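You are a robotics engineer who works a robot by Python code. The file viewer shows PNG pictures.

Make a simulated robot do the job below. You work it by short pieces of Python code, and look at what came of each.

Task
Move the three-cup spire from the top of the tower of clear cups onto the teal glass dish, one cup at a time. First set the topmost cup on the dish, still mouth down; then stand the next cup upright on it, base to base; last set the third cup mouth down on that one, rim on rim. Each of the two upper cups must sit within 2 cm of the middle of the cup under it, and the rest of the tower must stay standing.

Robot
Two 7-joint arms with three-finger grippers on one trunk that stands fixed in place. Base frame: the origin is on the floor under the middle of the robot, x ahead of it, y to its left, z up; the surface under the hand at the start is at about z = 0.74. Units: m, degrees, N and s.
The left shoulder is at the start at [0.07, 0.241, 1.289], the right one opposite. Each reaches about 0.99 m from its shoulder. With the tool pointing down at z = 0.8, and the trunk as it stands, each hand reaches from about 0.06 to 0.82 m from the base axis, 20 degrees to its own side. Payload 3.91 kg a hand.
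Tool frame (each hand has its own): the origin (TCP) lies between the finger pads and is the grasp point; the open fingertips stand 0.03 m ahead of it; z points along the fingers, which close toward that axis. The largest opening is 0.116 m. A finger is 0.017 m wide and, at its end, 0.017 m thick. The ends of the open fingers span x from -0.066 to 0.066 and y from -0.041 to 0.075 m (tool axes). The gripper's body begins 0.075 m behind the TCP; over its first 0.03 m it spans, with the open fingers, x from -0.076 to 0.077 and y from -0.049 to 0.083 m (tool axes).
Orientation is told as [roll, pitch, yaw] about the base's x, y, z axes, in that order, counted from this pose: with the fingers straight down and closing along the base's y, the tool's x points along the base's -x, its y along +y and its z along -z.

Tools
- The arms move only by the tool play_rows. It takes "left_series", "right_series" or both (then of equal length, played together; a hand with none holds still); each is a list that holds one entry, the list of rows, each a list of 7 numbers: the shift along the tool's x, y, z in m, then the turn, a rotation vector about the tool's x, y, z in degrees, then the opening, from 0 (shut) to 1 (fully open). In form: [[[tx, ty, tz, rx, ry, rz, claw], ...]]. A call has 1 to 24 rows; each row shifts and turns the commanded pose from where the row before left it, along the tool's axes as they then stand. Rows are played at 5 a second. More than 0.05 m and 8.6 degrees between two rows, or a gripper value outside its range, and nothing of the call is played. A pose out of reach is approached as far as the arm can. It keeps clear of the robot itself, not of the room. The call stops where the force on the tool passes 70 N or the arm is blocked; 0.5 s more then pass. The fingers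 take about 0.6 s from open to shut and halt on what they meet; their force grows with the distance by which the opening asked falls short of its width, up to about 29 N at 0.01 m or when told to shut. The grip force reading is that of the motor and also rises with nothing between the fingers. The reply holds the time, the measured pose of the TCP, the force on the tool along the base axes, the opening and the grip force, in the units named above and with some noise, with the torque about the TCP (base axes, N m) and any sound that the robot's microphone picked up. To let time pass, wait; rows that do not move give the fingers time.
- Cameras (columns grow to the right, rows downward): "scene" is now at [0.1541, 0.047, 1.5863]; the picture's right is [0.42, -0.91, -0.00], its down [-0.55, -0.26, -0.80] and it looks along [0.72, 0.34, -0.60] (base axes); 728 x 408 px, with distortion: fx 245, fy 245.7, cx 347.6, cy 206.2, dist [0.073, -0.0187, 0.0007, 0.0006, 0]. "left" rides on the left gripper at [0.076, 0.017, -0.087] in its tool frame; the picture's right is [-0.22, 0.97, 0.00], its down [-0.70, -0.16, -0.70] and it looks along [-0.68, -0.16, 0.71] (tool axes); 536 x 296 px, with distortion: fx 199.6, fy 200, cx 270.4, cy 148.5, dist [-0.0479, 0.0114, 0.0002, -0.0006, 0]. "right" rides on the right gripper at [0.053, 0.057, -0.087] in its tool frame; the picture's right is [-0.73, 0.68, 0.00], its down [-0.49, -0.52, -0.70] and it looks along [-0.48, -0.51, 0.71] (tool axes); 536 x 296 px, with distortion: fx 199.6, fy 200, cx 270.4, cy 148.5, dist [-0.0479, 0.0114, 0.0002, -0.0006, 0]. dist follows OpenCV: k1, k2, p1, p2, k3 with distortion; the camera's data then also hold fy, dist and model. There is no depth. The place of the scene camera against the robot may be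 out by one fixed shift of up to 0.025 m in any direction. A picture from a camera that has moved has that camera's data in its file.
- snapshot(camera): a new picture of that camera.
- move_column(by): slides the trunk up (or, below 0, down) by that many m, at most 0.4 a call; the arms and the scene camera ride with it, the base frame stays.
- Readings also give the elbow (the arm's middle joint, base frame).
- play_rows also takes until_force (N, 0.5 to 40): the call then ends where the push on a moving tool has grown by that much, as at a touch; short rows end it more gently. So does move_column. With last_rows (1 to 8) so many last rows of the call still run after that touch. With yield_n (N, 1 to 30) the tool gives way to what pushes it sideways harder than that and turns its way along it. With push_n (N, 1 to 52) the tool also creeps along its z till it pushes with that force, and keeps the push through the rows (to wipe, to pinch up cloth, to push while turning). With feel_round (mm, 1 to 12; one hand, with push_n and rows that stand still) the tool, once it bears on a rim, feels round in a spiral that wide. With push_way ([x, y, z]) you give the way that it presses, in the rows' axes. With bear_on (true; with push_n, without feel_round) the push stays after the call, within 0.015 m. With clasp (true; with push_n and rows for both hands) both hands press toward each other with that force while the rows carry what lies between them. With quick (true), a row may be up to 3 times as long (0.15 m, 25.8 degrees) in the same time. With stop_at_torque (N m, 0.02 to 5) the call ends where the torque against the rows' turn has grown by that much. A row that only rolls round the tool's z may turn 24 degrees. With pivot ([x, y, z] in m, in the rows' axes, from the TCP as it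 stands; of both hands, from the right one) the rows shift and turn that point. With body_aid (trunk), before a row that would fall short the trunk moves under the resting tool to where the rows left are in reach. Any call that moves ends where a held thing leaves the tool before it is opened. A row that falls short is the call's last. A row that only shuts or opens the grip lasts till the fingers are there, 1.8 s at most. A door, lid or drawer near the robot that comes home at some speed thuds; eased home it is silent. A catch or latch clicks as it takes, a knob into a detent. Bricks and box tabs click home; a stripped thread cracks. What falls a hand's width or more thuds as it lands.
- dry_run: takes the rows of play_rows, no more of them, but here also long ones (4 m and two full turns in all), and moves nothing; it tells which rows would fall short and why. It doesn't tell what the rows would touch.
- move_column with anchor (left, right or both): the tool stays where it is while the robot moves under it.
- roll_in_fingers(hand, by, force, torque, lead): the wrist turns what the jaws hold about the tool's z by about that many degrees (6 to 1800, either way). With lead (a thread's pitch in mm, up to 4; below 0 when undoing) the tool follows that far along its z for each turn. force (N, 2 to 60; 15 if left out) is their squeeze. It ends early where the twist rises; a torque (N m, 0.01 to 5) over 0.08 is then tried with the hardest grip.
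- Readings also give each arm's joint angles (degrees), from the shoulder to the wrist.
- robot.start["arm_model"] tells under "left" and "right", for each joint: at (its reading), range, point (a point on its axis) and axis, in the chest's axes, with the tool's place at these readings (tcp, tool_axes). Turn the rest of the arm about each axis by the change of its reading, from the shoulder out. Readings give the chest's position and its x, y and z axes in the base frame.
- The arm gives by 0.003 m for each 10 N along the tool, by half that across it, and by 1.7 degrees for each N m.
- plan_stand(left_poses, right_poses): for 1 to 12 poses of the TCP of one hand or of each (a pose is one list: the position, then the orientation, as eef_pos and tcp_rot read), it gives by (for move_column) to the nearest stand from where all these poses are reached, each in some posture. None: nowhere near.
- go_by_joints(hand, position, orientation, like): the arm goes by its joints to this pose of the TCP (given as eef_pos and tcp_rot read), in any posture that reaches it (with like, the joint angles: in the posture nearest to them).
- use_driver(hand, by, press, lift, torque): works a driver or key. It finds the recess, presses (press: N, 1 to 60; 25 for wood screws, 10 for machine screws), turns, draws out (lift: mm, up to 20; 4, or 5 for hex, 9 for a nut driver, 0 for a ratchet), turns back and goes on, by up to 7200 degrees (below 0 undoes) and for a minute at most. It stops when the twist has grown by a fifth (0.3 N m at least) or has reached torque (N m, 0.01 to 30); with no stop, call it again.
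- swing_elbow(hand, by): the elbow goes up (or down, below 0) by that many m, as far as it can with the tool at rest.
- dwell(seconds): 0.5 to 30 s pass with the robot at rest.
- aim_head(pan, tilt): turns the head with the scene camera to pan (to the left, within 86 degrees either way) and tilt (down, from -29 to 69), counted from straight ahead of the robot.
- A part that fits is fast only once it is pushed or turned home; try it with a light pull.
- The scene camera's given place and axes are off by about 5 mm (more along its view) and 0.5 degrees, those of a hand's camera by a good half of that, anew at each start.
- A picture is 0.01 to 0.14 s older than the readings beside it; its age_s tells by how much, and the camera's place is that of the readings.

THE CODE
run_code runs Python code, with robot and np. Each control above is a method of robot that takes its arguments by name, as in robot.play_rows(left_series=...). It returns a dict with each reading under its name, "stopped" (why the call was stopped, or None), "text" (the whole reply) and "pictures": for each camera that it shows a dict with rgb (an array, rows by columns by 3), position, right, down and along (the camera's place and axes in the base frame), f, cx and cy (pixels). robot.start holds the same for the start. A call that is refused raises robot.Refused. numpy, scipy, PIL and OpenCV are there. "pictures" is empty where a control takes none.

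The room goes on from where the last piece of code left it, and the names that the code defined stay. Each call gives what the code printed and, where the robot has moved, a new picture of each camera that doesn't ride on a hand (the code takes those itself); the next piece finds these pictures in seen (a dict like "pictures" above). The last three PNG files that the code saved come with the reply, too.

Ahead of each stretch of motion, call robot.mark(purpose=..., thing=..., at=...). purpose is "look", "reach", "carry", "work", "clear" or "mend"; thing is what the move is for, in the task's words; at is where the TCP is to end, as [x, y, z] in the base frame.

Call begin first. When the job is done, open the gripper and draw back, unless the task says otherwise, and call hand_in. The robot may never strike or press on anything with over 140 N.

Request:
begin()

```text
The code runs in /workdir/runs/start0.
clock: 0.0
left_eef_pos: [0.5013, 0.2991, 1.6316]
left_tcp_rot: [0.0, -0.1, 0.0]
left_contact_force: [0.0, 0.9, 0.0]
left_moment: [-0.03, -0.01, -0.01]
left_opening: 0.1161
left_gripper_force: 0.0
left_joint angles: [168.9, -0.8, -12.2, 51.1, 77.4, -163.6, 63.8]
left_elbow: [0.1736, 0.2418, 1.6485]
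right_eef_pos: [0.4292, -0.0787, 1.6322]
right_tcp_rot: [0.1, 0.0, 0.0]
right_contact_force: [-1.1, 0.8, 0.3]
right_moment: [0.03, -0.03, -0.02]
right_opening: 0.1161
right_gripper_force: 0.0
right_joint angles: [170.0, 8.9, 45.8, 60.6, 57.6, -162.4, 110.5]
right_elbow: [0.1572, -0.2752, 1.6491]
trunk travel left (down, up): [-0.826, 0.014]
chest position: [0.0047, 0.0012, 1.2891]
chest axes: [[1.0, 0.0, -0.0029], [0.0, 1.0, -0.0004], [0.0029, 0.0004, 1.0]]
head pan, tilt: [25.0, 37.0]
at 0 s; pictures: scene
```

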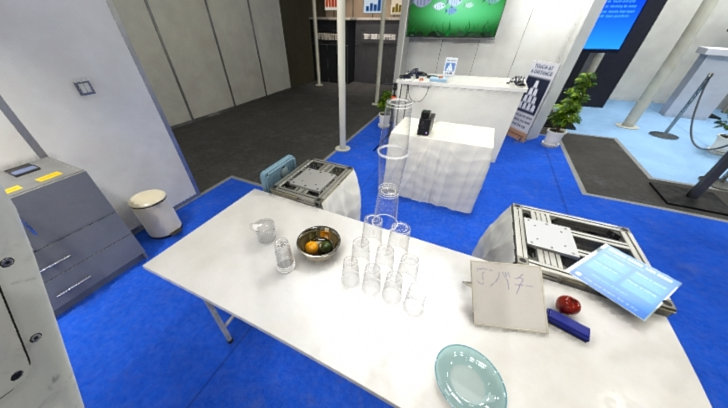

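```python
from PIL import Image
import cv2, json
print({k:v for k,v in robot.start.items() if k not in('pictures','text')})
def save(p,name,s=2,crop=None):
    im=Image.fromarray(np.asarray(p['rgb']).astype(np.uint8))
    if crop: im=im.crop(crop)
    im=im.resize((int(im.width*s),int(im.height*s)),Image.LANCZOS); im.save(name)
P0={}
for c in ['scene','left','right']:
    r=robot.snapshot(camera=c); p=r['pictures'][c]; P0[c]=p
    print(c,{k:v for k,v in p.items() if k!='rgb'})
save(P0['scene'],'s.png',5,(320,80,520,408))
save(P0['left'],'l.png',2);save(P0['right'],'r.png',2)
```

```text
{'stopped': None, 'clock': 0.0, 'left_eef_pos': [0.5013, 0.2991, 1.6316], 'left_tcp_rot': [0.0, -0.1, 0.0], 'left_contact_force': [0.0, 0.9, 0.0], 'left_moment': [-0.03, -0.01, -0.01], 'left_opening': 0.1161, 'left_gripper_force': 0.0, 'left_joint angles': [168.9, -0.8, -12.2, 51.1, 77.4, -163.6, 63.8], 'left_elbow': [0.1736, 0.2418, 1.6485], 'right_eef_pos': [0.4292, -0.0787, 1.6322], 'right_tcp_rot': [0.1, 0.0, 0.0], 'right_contact_force': [-1.1, 0.8, 0.3], 'right_moment': [0.03, -0.03, -0.02], 'right_opening': 0.1161, 'right_gripper_force': 0.0, 'right_joint angles': [170.0, 8.9, 45.8, 60.6, 57.6, -162.4, 110.5], 'right_elbow': [0.1572, -0.2752, 1.6491], 'trunk travel left (down, up)': [-0.826, 0.014], 'chest position': [0.0047, 0.0012, 1.2891], 'chest axes': [[1.0, 0.0, -0.0029], [0.0, 1.0, -0.0004], [0.0029, 0.0004, 1.0]], 'head pan, tilt': [25.0, 37.0], 'arm_model': {'left': {'at': [168.93, -0.78, -12.16, 51.09, 77.4, -163.6, 63.76], 'range': [[-66.0, 170.0], [-23.0, 147.0], [-147.0, 147.0], [2.0, 144.0], [-164.0, 164.0], [-164.0, 164.0], [-172.0, 172.0]], 'point': [[0.0663, 0.1646, 0.0006], [0.0663, 0.2405, 0.0007], [0.0873, 0.2389, 0.1097], [0.1675, 0.2421, 0.3581], [0.2608, 0.2568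, 0.446], [0.4904, 0.2979, 0.5719], [0.4908, 0.298, 0.5169]], 'axis': [[0.0, -1.0, -0.0004], [-0.982, -0.0001, 0.1891], [-0.1891, 0.0141, -0.9819], [-0.2042, 0.9775, 0.0533], [-0.8662, -0.1551, -0.4751], [-0.7801, -0.3833, 0.4946], [-0.0066, -0.0013, 1.0]], 'slides': [False, False, False, False, False, False, False], 'tcp': [0.4919, 0.2982, 0.3469], 'tool_axes': [[-1.0, 0.0003, -0.0066], [0.0003, 1.0, 0.0013], [0.0066, 0.0013, -1.0]]}, 'right': {'at': [169.97, 8.87, 45.76, 60.59, 57.62, -162.41, 110.51], 'range': [[-66.0, 170.0], [-23.0, 147.0], [-147.0, 147.0], [2.0, 144.0], [-164.0, 164.0], [-164.0, 164.0], [-172.0, 172.0]], 'point': [[0.0663, -0.1656, 0.0005], [0.0663, -0.2415, 0.0005], [0.0851, -0.2587, 0.1085], [0.1519, -0.2757, 0.3604], [0.2326, -0.224, 0.4467], [0.4177, -0.0806, 0.571], [0.418, -0.0805, 0.516]], 'axis': [[0.0, -1.0, -0.0004], [0.9852, 0.0001, -0.1713], [0.1692, -0.1547, 0.9734], [-0.6875, 0.6892, 0.229], [0.6983, 0.5407, 0.469], [0.8139, 0.3036, -0.4954], [0.0055, 0.0011, -1.0]], 'slides': [False, False, False, False, False, False, False], 'tcp': [0.4189, -0.0804, 0.346], 'tool_axes': [[-1.0, 0.0005, -0.0055], [0.0005, 1.0, 0.0011], [0.0055, 0.0011, -1.0]]}}}
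scene {'position': array([0.1541, 0.047 , 1.5863]), 'right': array([ 4.230e-01, -9.061e-01, -8.000e-04]), 'down': array([-0.5479, -0.255 , -0.7967]), 'along': array([ 0.7217,  0.3375, -0.6043]), 'f': 245.0, 'cx': 347.6, 'cy': 206.2, 'fy': 245.7, 'dist': array([ 0.073 , -0.0187,  0.0007,  0.0006,  0.    ]), 'model': 'radial', 'age_s': 0.121}
left {'position': array([0.4259, 0.3159, 1.7205]), 'right': array([2.254e-01, 9.743e-01, 8.000e-04]), 'down': array([ 0.695 , -0.1613,  0.7006]), 'along': array([ 0.6828, -0.1574, -0.7135]), 'f': 199.6, 'cx': 270.4, 'cy': 148.5, 'fy': 200.0, 'dist': array([-0.0479,  0.0114,  0.0002, -0.0006,  0.    ]), 'model': 'radial', 'age_s': 0.111}
right {'position': array([ 0.3752, -0.0234,  1.7209]), 'right': array([ 0.7323,  0.681 , -0.0011]), 'down': array([ 0.4872, -0.5228,  0.6995]), 'along': array([ 0.4758, -0.5128, -0.7146]), 'f': 199.6, 'cx': 270.4, 'cy': 148.5, 'fy': 200.0, 'dist': array([-0.0479,  0.0114,  0.0002, -0.0006,  0.    ]), 'model': 'radial', 'age_s': 0.114}
at 0 s; pictures: s.png, l.png, r.png
```

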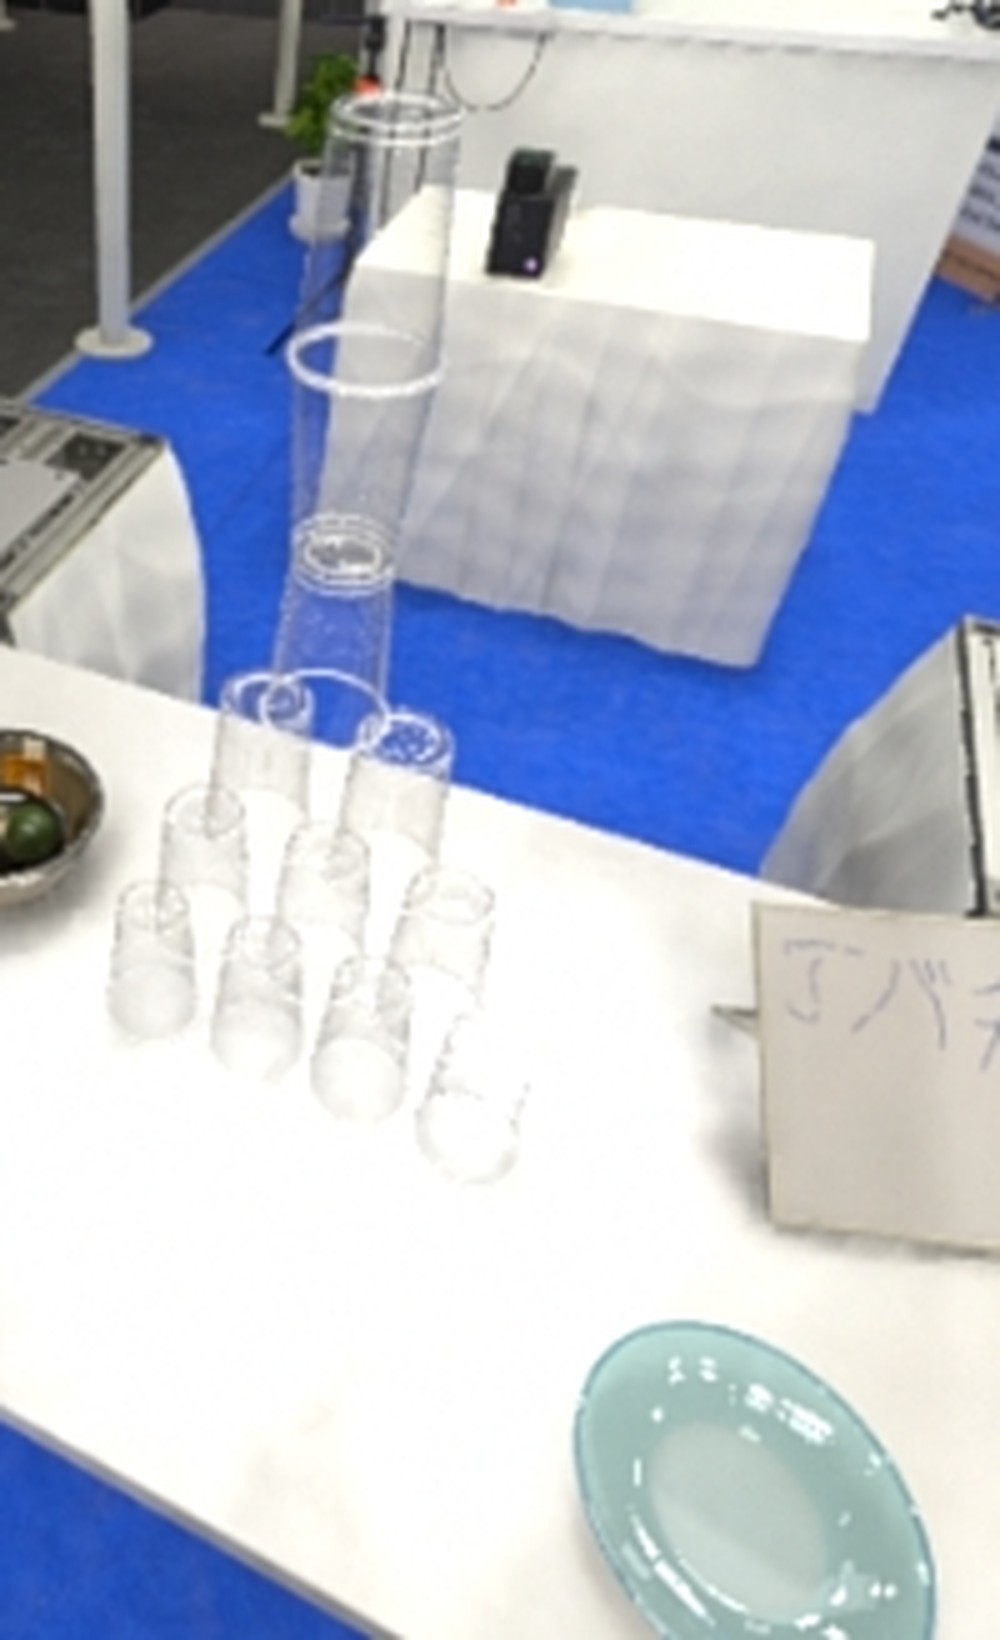

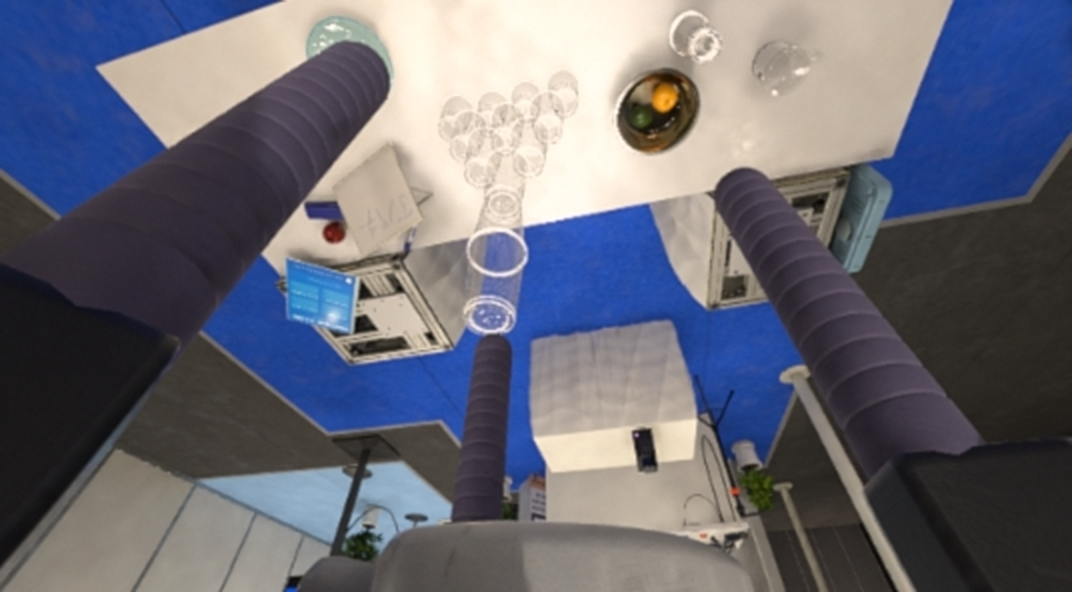

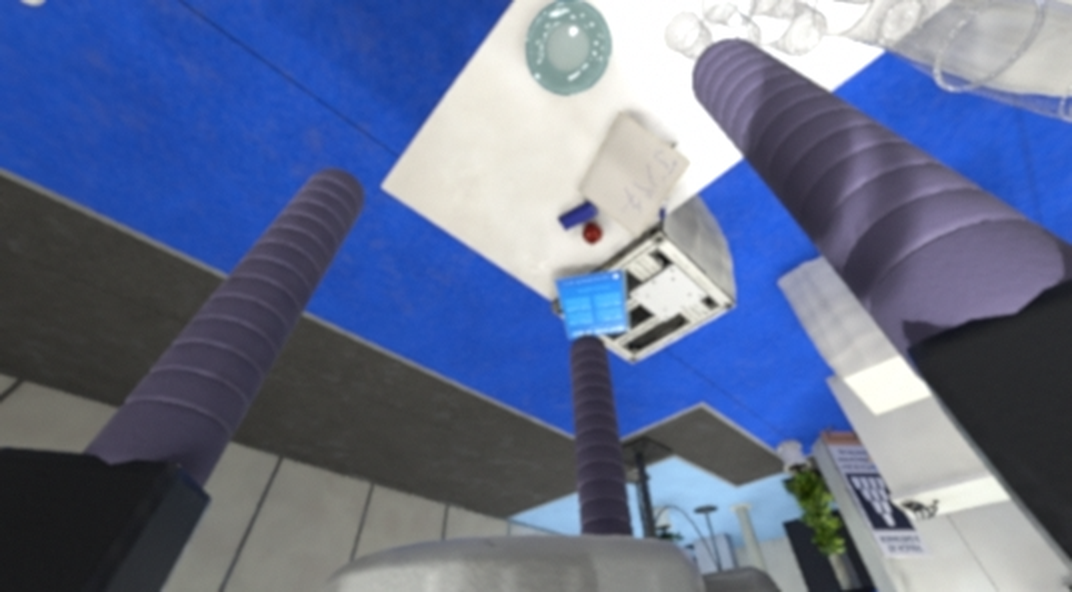

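```python
def K(p): return np.array([[p['f'],0,p['cx']],[0,p['fy'],p['cy']],[0,0,1.]])
def Rm(p): return np.array([p['right'],p['down'],p['along']],float)
def proj(p,X):
    X=np.atleast_2d(np.asarray(X,float)); Xc=(X-p['position'])@Rm(p).T
    x=Xc[:,0]/Xc[:,2]; y=Xc[:,1]/Xc[:,2]; k1,k2,p1,p2,k3=p['dist']; r2=x*x+y*y
    d=1+k1*r2+k2*r2*r2+k3*r2**3
    xd=x*d+2*p1*x*y+p2*(r2+2*x*x); yd=y*d+p1*(r2+2*y*y)+2*p2*x*y
    return np.c_[p['f']*xd+p['cx'],p['fy']*yd+p['cy']]
def ray(p,u,v):
    q=cv2.undistortPointsIter(np.array([[[u,v]]],float),K(p),np.array(p['dist'],float),None,None,(3,100,1e-10))[0,0]
    d=np.array([q[0],q[1],1.])@Rm(p); return d/np.linalg.norm(d)
def onz(p,u,v,z):
    d=ray(p,u,v); return p['position']+d*(z-p['position'][2])/d[2]
def tri(obs):
    A=np.zeros((3,3));b=np.zeros(3)
    for p,u,v in obs:
        d=ray(p,u,v);M=np.eye(3)-np.outer(d,d);A+=M;b+=M@p['position']
    X=np.linalg.solve(A,b)
    return X,[np.linalg.norm(np.cross(X-p['position'],ray(p,u,v))) for p,u,v in obs]
def avg(c,n=6):
    ps=[robot.snapshot(camera=c)['pictures'][c] for i in range(n)]
    p=dict(ps[-1]); p['rgb']=np.mean([q['rgb'] for q in ps],0)
    for k in ('position','right','down','along'): p[k]=np.mean([q[k] for q in ps],0)
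    return p
from PIL import ImageDraw
def zoom(p,name,crop,s,curves=(),gain=None,tick=10):
    a=np.asarray(p['rgb'],float)
    if gain: a=(a-gain[0])/(gain[1]-gain[0])*255
    im=Image.fromarray(np.clip(a,0,255).astype(np.uint8)).crop(crop); im=im.resize((im.width*s,im.height*s),Image.BICUBIC)
    d=ImageDraw.Draw(im)
    f=lambda u,v:((u-crop[0]+.5)*s,(v-crop[1]+.5)*s)
    for u in range((crop[0]//tick+1)*tick,crop[2],tick):
        x,_=f(u,0); d.line([x,0,x,8],fill=(255,0,0)); d.text((x-8,9),str(u),fill=(255,0,0))
    for v in range((crop[1]//tick+1)*tick,crop[3],tick):
        _,y=f(0,v); d.line([0,y,8,y],fill=(255,0,0)); d.text((10,y-5),str(v),fill=(255,0,0))
    for c,col in curves:
        for u,v in c:
            x,y=f(u,v); d.ellipse([x-1,y-1,x+1,y+1],fill=col)
    im.save(name)
A0={c:avg(c) for c in ['scene','left','right']}
zoom(A0['scene'],'s.png',(355,90,435,245),9)
zoom(A0['left'],'l.png',(210,30,300,175),9)
zoom(A0['right'],'r.png',(250,0,536,80),5)
```

```text
at 0 s; pictures: s.png, l.png, r.png
```

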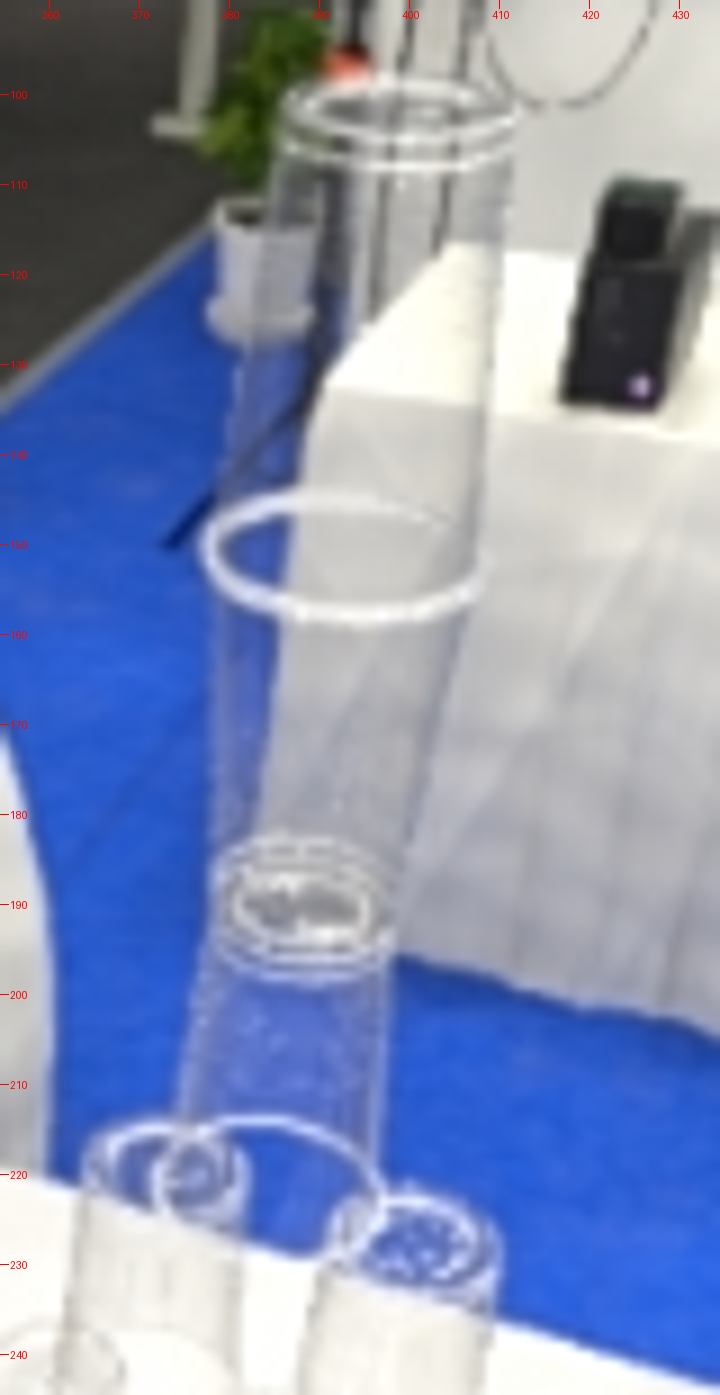

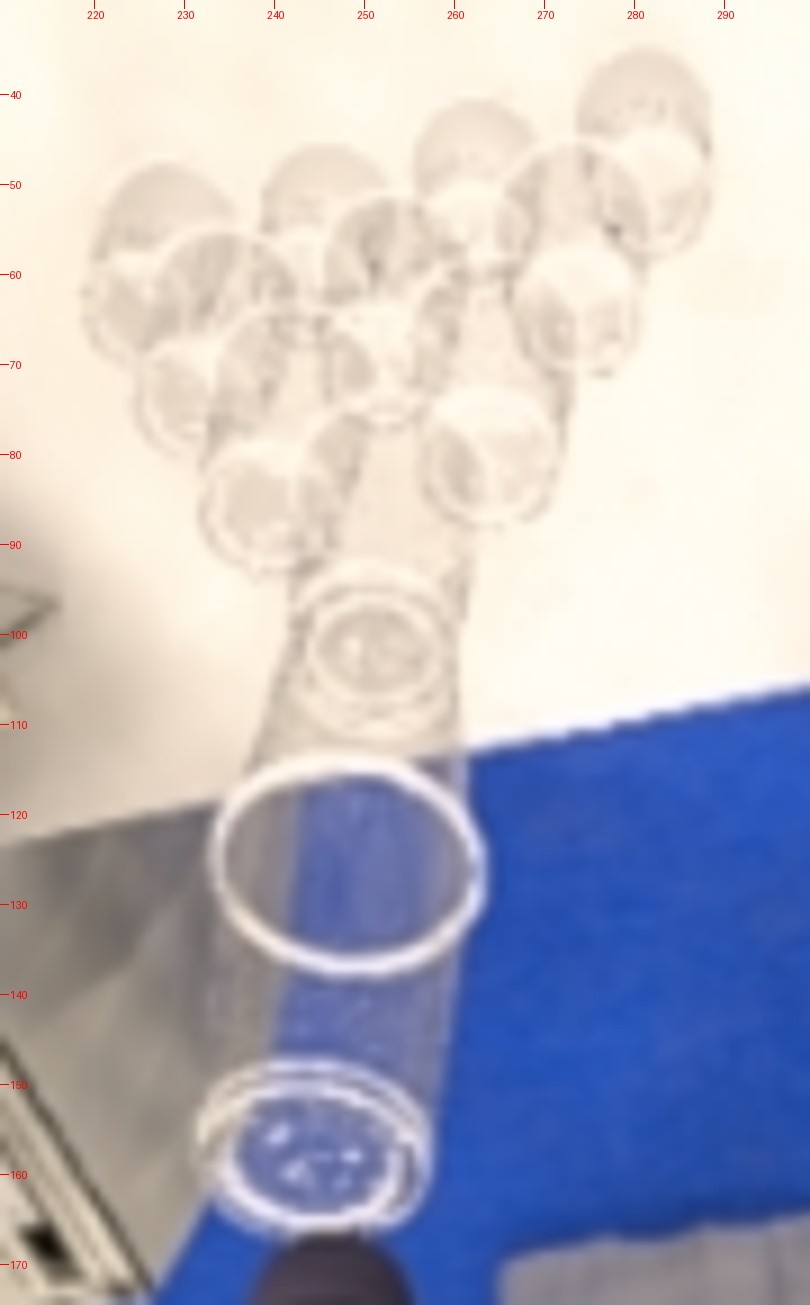

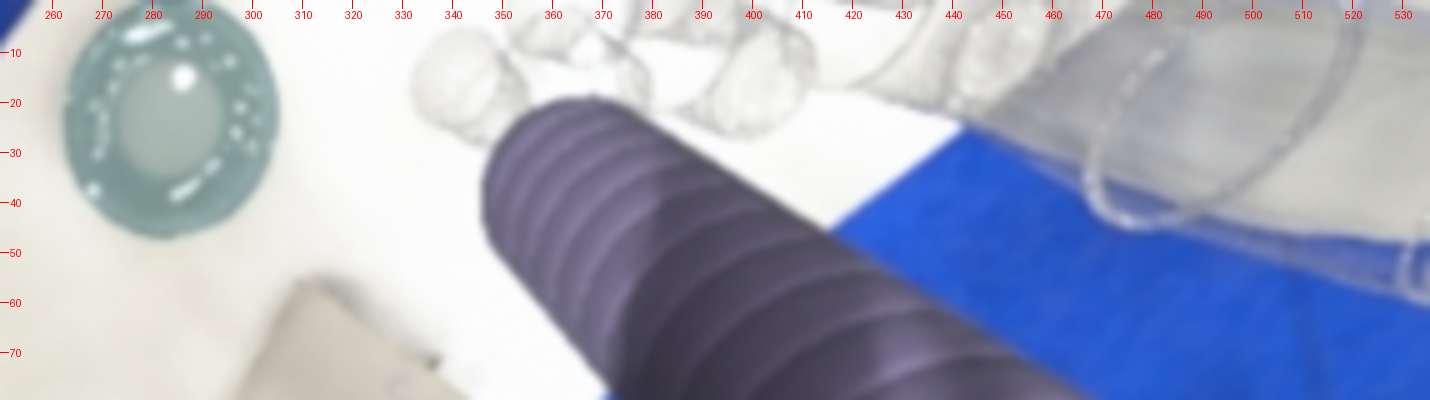

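```python
np.set_printoptions(precision=4,suppress=True)
S,L,Rr=A0['scene'],A0['left'],A0['right']
print('top',tri([(S,399,101.3),(L,244.2,158.5)]))
print('rim',tri([(S,393,151.3),(L,248,125.6)]), tri([(S,393,151.3),(L,248,125.6),(Rr,494,17)]))
print('base',tri([(S,388,190.3),(L,251,101.5)]))
print('l3a',tri([(S,373,219.5),(L,263.8,80.5)]))
print('l3b',tri([(S,400.5,227),(L,239.3,86)]),tri([(S,400.5,227),(L,239.3,86),(Rr,402,16)]))
for u,v in[(281,42),(262.5,47.5),(245.5,52.5),(228,55)]: print(onz(L,u,v,.74))
for u,v in[(350.3,279),(371.5,287),(392,295),(413.6,307)]: print(onz(S,u,v,.74))
print('dish',tri([(S,468,384),(Rr,283.5,22.5)]), onz(S,468,384,.745),onz(Rr,283.5,22.5,.745))
zoom(S,'s.png',(330,210,440,325),10,gain=(150,255))
zoom(S,'s2.png',(420,330,520,408),10)
zoom(L,'l.png',(140,0,230,140),8)
```

```text
top (array([0.7167, 0.1896, 1.4376]), [np.float64(0.004116192975580231), np.float64(0.004116192975580299)])
rim (array([0.7181, 0.1887, 1.3224]), [np.float64(0.0030328751064358454), np.float64(0.003032875106435636)]) (array([0.7104, 0.1901, 1.3262]), [np.float64(0.005814044096325847), np.float64(0.0034286755517529475), np.float64(0.005052660055683349)])
base (array([0.7179, 0.1888, 1.2074]), [np.float64(0.002322748835689406), np.float64(0.0023227488356894173)])
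l3a (array([0.7175, 0.225 , 1.0888]), [np.float64(0.0021309831047128846), np.float64(0.0021309831047129028)])
l3b (array([0.7175, 0.1384, 1.0902]), [np.float64(0.002817115571666609), np.float64(0.002817115571666423)]) (array([0.7141, 0.1394, 1.0933]), [np.float64(0.0040460064516196674), np.float64(0.002241678259540232), np.float64(0.0022899480646608214)])
[0.7132 0.3    0.74  ]
[0.7174 0.2118 0.74  ]
[0.7208 0.1281 0.74  ]
[0.7124 0.0435 0.74  ]
[0.7242 0.3019 0.74  ]
[0.7261 0.2104 0.74  ]
[0.727  0.1272 0.74  ]
[0.7142 0.0422 0.74  ]
dish (array([ 0.5511, -0.1403,  0.7428]), [np.float64(0.00679673001107165), np.float64(0.006796730011071579)]) [ 0.5476 -0.1461  0.745 ] [ 0.5532 -0.1337  0.745 ]
at 0 s; pictures: s.png, s2.png, l.png
```

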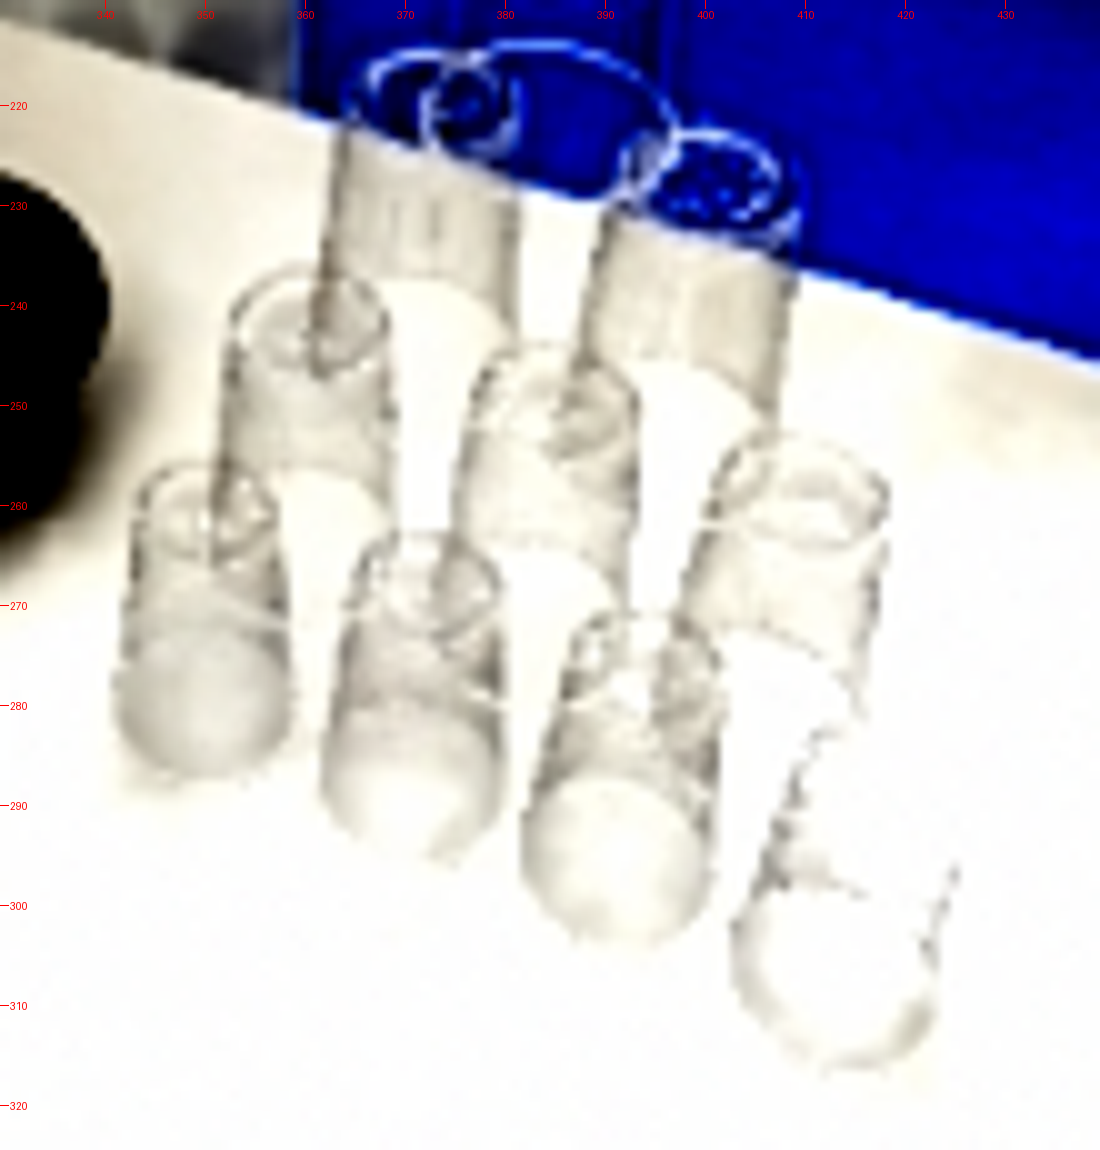

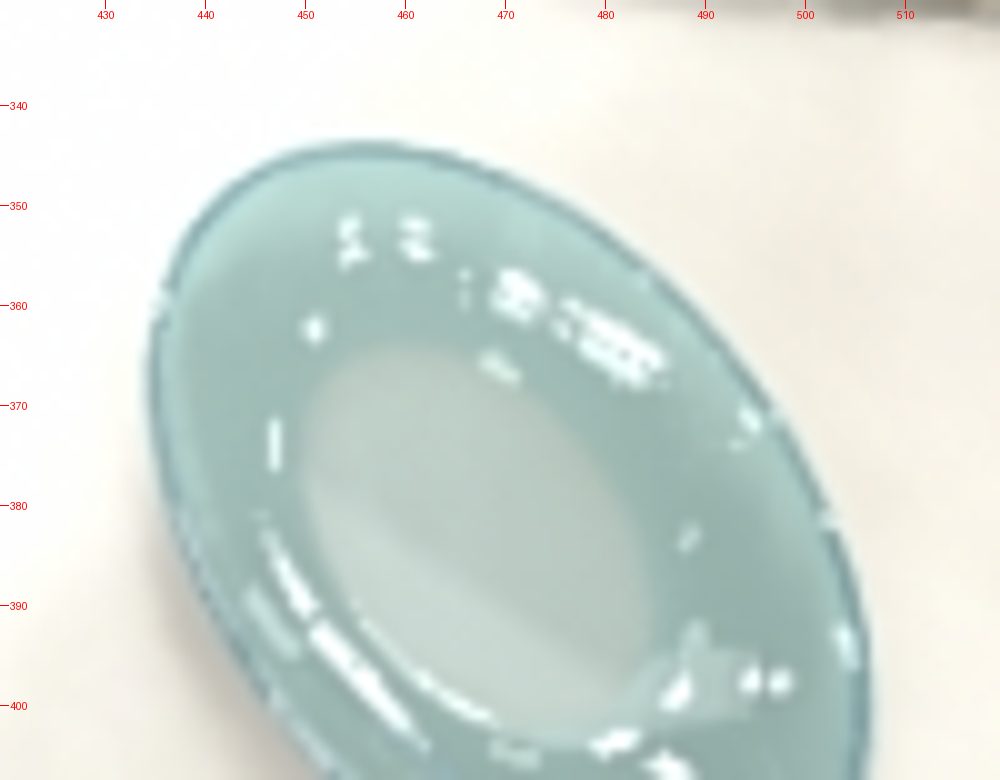

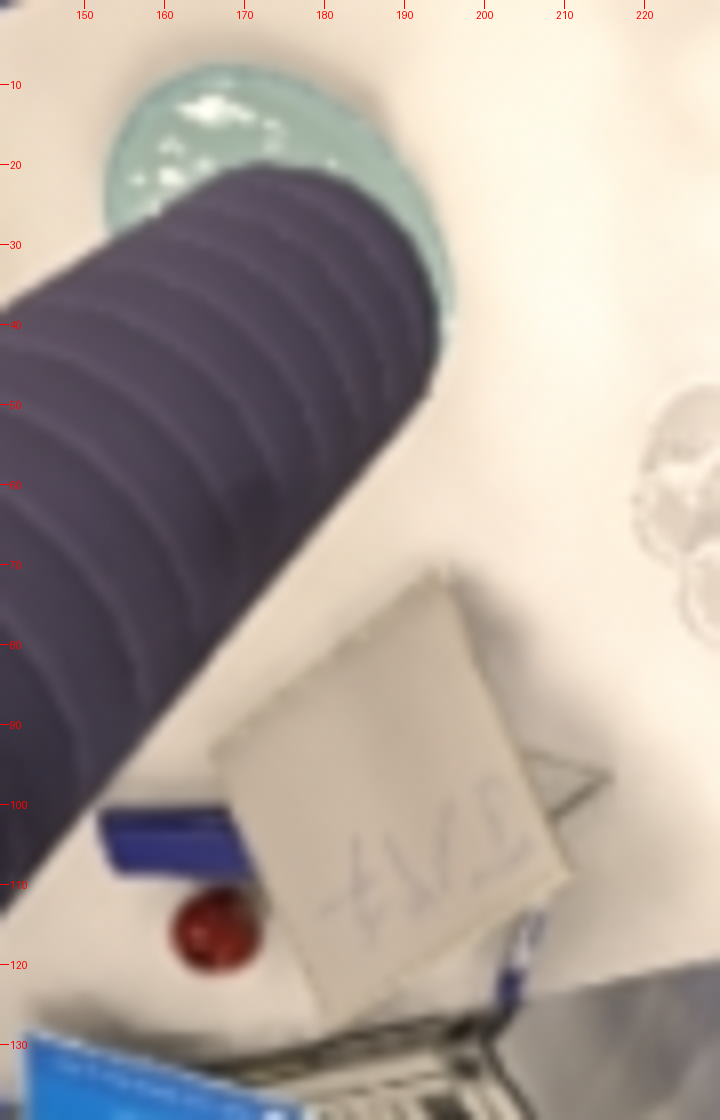

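```python
from scipy.spatial.transform import Rotation as Rot
from scipy.optimize import least_squares, minimize
R0=np.diag([-1.,1,-1])
def Rt(rpy): return Rot.from_euler('xyz',rpy,degrees=True).as_matrix()@R0
def rows_from(p0,R_0,wps):
    rows=[];p=np.array(p0,float);R=R_0
    for q,Rq,g in wps:
        t=R.T@(np.array(q)-p); rv=Rot.from_matrix(R.T@Rq).as_rotvec(degrees=True)
        rows.append([*map(float,t),*map(float,rv),float(g)]); p=np.array(q,float);R=Rq
    return rows
p0=np.array(robot.start['left_eef_pos']);Rs=Rt(robot.start['left_tcp_rot'])
for z in [1.42,1.45,1.47,1.49,1.51]:
    r=robot.dry_run(left_series=[rows_from(p0,Rs,[([.716,.188,z],R0,1)])]); print(z,r['text'])
r=robot.dry_run(left_series=[rows_from(p0,Rs,[([.716,.188,1.42],R0,1),([.716,.188,1.44],R0,1),([.6,.08,1.42],R0,1),([.55,-.14,1.1],R0,1),([.55,-.14,.84],R0,1),([.55,-.14,1.0],R0,1),([.6,.08,1.36],R0,1),([.716,.188,1.38],R0,1),([.716,.188,1.18],R0,1)])]); print(r)
def circ(c,r,n=90):
    t=np.linspace(0,2*np.pi,n,endpoint=False); return np.c_[c[0]+r*np.cos(t),c[1]+r*np.sin(t),np.full(n,c[2])]
for nm,o in [('sign bl',[(S,474,326),(L,194,71),(Rr,311,55)]),('sign tl',[(S,471,260),(L,211,109.5),(Rr,344,80)]),('sign br',[(S,548,334),(L,165.5,93)])]: print(nm,tri(o))
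```

```text
1.42 every row is in reach
1.45 every row is in reach
1.47 every row is in reach
1.49 left hand would fall short: row 1 (row 1: joint 6 at its end (1 is at the shoulder); short by 0.024 m and 0.0 degrees; no clear posture reaches the last pose from here; it does with the tool turned by [21.0, -21.0, 0.0] degrees about the base axes; with body_aid the robot looks for a place from which the rows are in reach)
1.51 left hand would fall short: row 1 (row 1: joint 6 at its end (1 is at the shoulder); short by 0.057 m and 0.0 degrees; no clear posture reaches the last pose from here; it does with the tool turned by [0.0, -30.0, 0.0] degrees about the base axes; with body_aid the robot looks for a place from which the rows are in reach)
{'stopped': None, 'text': 'every row is in reach', 'every row is in reach': '', 'pictures': {}}
sign bl (array([ 0.7444, -0.1504,  0.7368]), [np.float64(0.009062860669623467), np.float64(0.0032316037329246814), np.float64(0.010074802282544383)])
sign tl (array([ 0.8917, -0.0959,  0.8812]), [np.float64(0.006246555733355855), np.float64(0.005958980678975216), np.float64(0.007976511306758477)])
sign br (array([ 0.8298, -0.3802,  0.719 ]), [np.float64(0.0016474362244997673), np.float64(0.0016474362244998128)])
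at 0 s; pictures: scene
```

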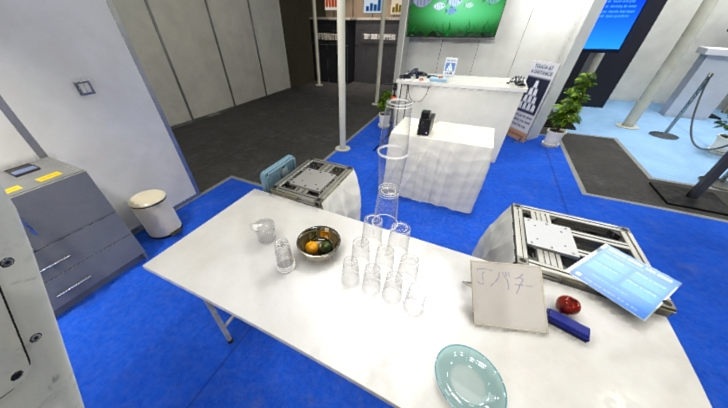

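```python
from scipy.ndimage import map_coordinates, gaussian_filter
from scipy.interpolate import CubicSpline, PchipInterpolator
def gray(p): return np.asarray(p['rgb'],float)[...,:2].mean(2)
def samp(g,uv): return map_coordinates(g,[uv[:,1],uv[:,0]],order=1,mode='nearest')
def ridge(p,g,c,r,w=1.5,n=180):
    uv=proj(p,circ(c,r,n)); t=np.roll(uv,-1,0)-np.roll(uv,1,0); t/=np.linalg.norm(t,axis=1)[:,None]; nn=np.c_[t[:,1],-t[:,0]]
    return np.mean(samp(g,uv)-np.maximum(samp(g,uv+w*nn),samp(g,uv-w*nn))*.5-.25*(samp(g,uv+w*nn)+samp(g,uv-w*nn)))
def fitring(p,c,r,w=1.5):
    g=gaussian_filter(gray(p),.5)
    f=lambda x:-ridge(p,g,[x[0],x[1],c[2]],x[2],w)
    x0=np.array([c[0],c[1],r]); s=minimize(f,x0,method='Nelder-Mead',options=dict(initial_simplex=np.vstack([x0,x0+np.eye(3)*.0015]),xatol=1e-5,fatol=1e-4))
    return s.x,-s.fun
for p,u,v in[(S,393,151.3),(L,248,125.6),(Rr,494,17)]:
    c=onz(p,u,v,1.322); print(c,fitring(p,c,.037))
for p,u,v in[(S,399,101.3),(L,244.2,158.5)]:
    c=onz(p,u,v,1.438); print(c,fitring(p,c,.027))
def bez(P,n=200):
    P=np.array(P,float); t=np.linspace(0,1,n)[:,None]; from math import comb
    m=len(P)-1; return sum(comb(m,i)*t**i*(1-t)**(m-i)*P[i] for i in range(m+1))
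def timed(path,vmax=.04,acc=.010,v0=.0,v1=.0):
    path=np.array(path); s=np.r_[0,np.cumsum(np.linalg.norm(np.diff(path,axis=0),axis=1))]; Ls=s[-1]
    ss=np.linspace(0,Ls,2001); m=(ss[1:]+ss[:-1])/2
    v=np.minimum(vmax,np.minimum(np.sqrt(v0**2+2*acc*m),np.sqrt(v1**2+2*acc*(Ls-m))))
    T=np.r_[0,np.cumsum(np.diff(ss)/v)]; n=int(np.ceil(T[-1]))
    si=np.interp(np.linspace(0,T[-1],n+1)[1:],T,ss)
    return np.array([np.interp(si,s,path[:,k]) for k in range(3)]).T, si/Ls
pts,fr=timed(bez([p0,[.60,.25,1.56],[.665,.214,1.505]]))
print(pts)
print(robot.dry_run(left_series=[rows_from(p0,Rs,[(q,R0,1) for q in list(pts)+[[.69,.2,1.49],[.706,.193,1.475],[.714,.189,1.46],[.716,.188,1.42]]])])['text'])
r=robot.snapshot(camera='left'); print(r['text'], r.keys())
```

```text
[0.7238 0.1875 1.322 ] (array([0.7247, 0.1882, 0.0374]), np.float64(31.65290327376058))
[0.7159 0.1912 1.322 ] (array([0.7172, 0.1911, 0.0363]), np.float64(45.32769253252164))
[0.7085 0.1941 1.322 ] (array([0.7021, 0.1941, 0.0404]), np.float64(-2.2700273749889925))
[0.7269 0.1889 1.438 ] (array([0.7236, 0.186 , 0.0237]), np.float64(24.697247754738324))
[0.7123 0.1937 1.438 ] (array([0.7102, 0.1926, 0.0225]), np.float64(24.879649787934948))
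[[0.505  0.2972 1.6289]
 [0.5155 0.292  1.6213]
 [0.5327 0.2834 1.6086]
 [0.5565 0.2713 1.5909]
 [0.5844 0.257  1.5697]
 [0.6121 0.2425 1.5481]
 [0.6352 0.2302 1.5297]
 [0.6516 0.2214 1.5162]
 [0.6615 0.2159 1.5079]
 [0.665  0.214  1.505 ]]
every row is in reach
taken dict_keys(['stopped', 'text', 'taken', 'pictures'])
at 0 s; pictures: scene
```

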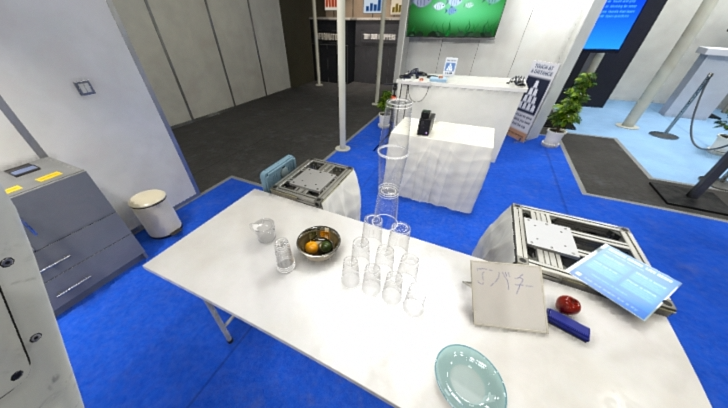

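```python
last=robot.start
def show(r):
    print('stopped',r['stopped'],'| t',r.get('clock'),'| pos',r['left_eef_pos'],'rot',r['left_tcp_rot'],'F',r['left_contact_force'],'M',r['left_moment'],'open',r['left_opening'],'gf',r['left_gripper_force'],'\n q',r['left_joint angles'],'elbow',r['left_elbow'],'chest',r['chest position'])
def cur(): return np.array(last['left_eef_pos'],float),Rt(last['left_tcp_rot'])
def play(wps,dry=False,**kw):
    global last
    p,R=cur(); rows=rows_from(p,R,wps)
    if dry: return robot.dry_run(left_series=[rows])['text']
    last=robot.play_rows(left_series=[rows],**kw); show(last); return last
robot.mark(purpose='reach',thing='topmost cup of the spire',at=[.716,.189,1.42])
play([(q,R0,1) for q in pts])
L1=avg('left');S1=avg('scene')
save(L1,'l.png',2.5); zoom(S1,'s.png',(320,20,470,245),5)
```

```text
stopped None | t 3.3 | pos [0.6638, 0.2158, 1.5063] rot [0.0, 0.0, 0.0] F [-0.3, -0.2, -0.1] M [-0.01, -0.03, 0.01] open 0.1161 gf 0.1 
 q [146.8, -6.6, -12.0, 39.4, 65.7, -138.7, 50.4] elbow [0.2973, 0.2048, 1.5781] chest [0.0052, 0.0008, 1.2891]
at 3 s; pictures: scene, l.png, s.png
```

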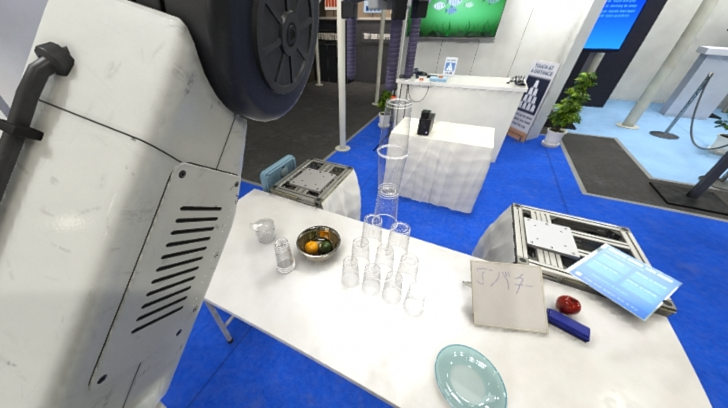

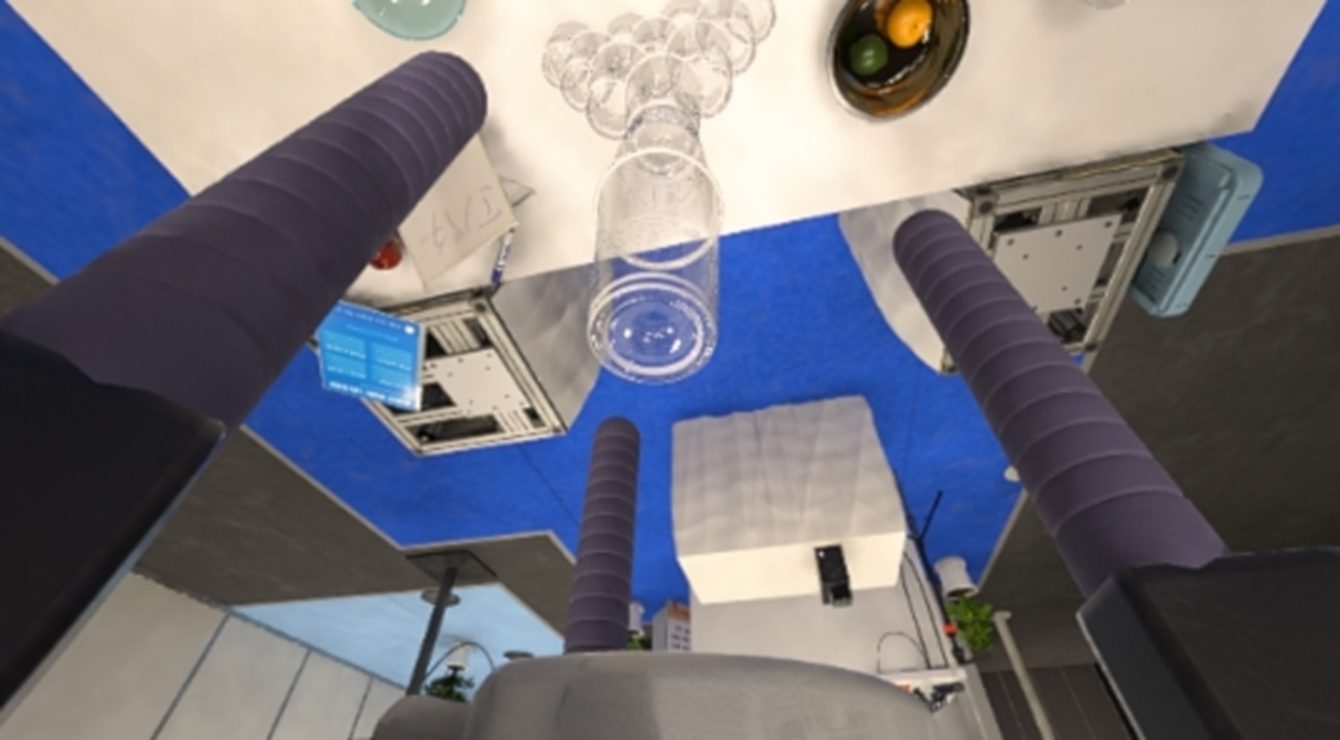

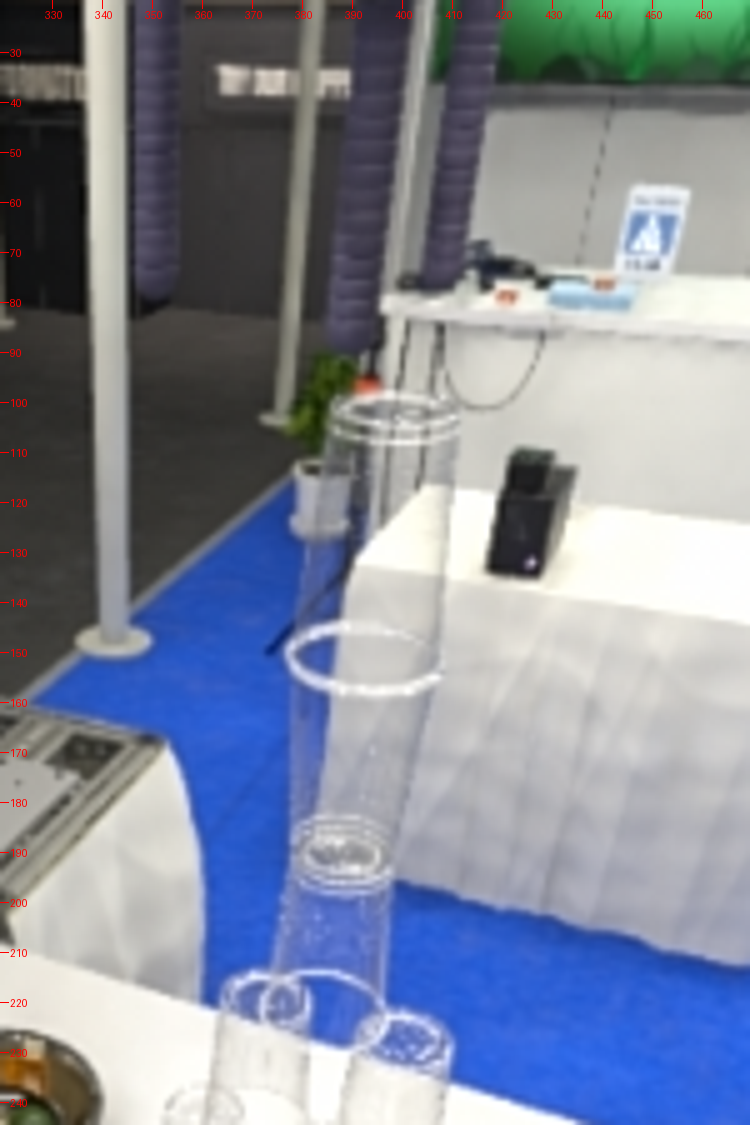

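```python
print({k:v for k,v in L1.items() if k!='rgb'})
for i in range(3): print(robot.snapshot(camera='left')['pictures']['left']['position'])
p,R=cur()
camT=dict(L1); camT['position']=R.T@(L1['position']-p)
for k in('right','down','along'): camT[k]=R.T@L1[k]
print({k:v for k,v in camT.items() if k!='rgb'})
print(Rs.T@(L['position']-p0))
cv=[]
for a in(90,210,330):
    c=.0665*np.array([np.cos(np.radians(a)),np.sin(np.radians(a))])
    for z in(.03,.0215,0,-.03,-.05): cv.append((proj(camT,circ([c[0],c[1],z],.0085,60)),(0,255,0)))
zoom(L1,'l.png',(0,0,536,296),3,cv,tick=20)
zoom(L1,'l2.png',(215,10,310,165),8)
```

```text
{'position': array([0.5877, 0.2321, 1.5943]), 'right': array([0.2238, 0.9747, 0.    ]), 'down': array([ 0.6957, -0.1598,  0.7003]), 'along': array([ 0.6826, -0.1568, -0.7138]), 'f': 199.6, 'cx': 270.4, 'cy': 148.5, 'fy': 200.0, 'dist': array([-0.0479,  0.0114,  0.0002, -0.0006,  0.    ]), 'model': 'radial', 'age_s': 0.124}
[0.5877 0.2321 1.5943]
[0.5877 0.2321 1.5943]
[0.5877 0.2321 1.5943]
{'position': array([ 0.0761,  0.0163, -0.088 ]), 'right': array([-0.2238,  0.9747,  0.    ]), 'down': array([-0.6957, -0.1598, -0.7003]), 'along': array([-0.6826, -0.1568,  0.7138]), 'f': 199.6, 'cx': 270.4, 'cy': 148.5, 'fy': 200.0, 'dist': array([-0.0479,  0.0114,  0.0002, -0.0006,  0.    ]), 'model': 'radial', 'age_s': 0.124}
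[ 0.0752  0.0168 -0.089 ]
at 3 s; pictures: l.png, l2.png
```

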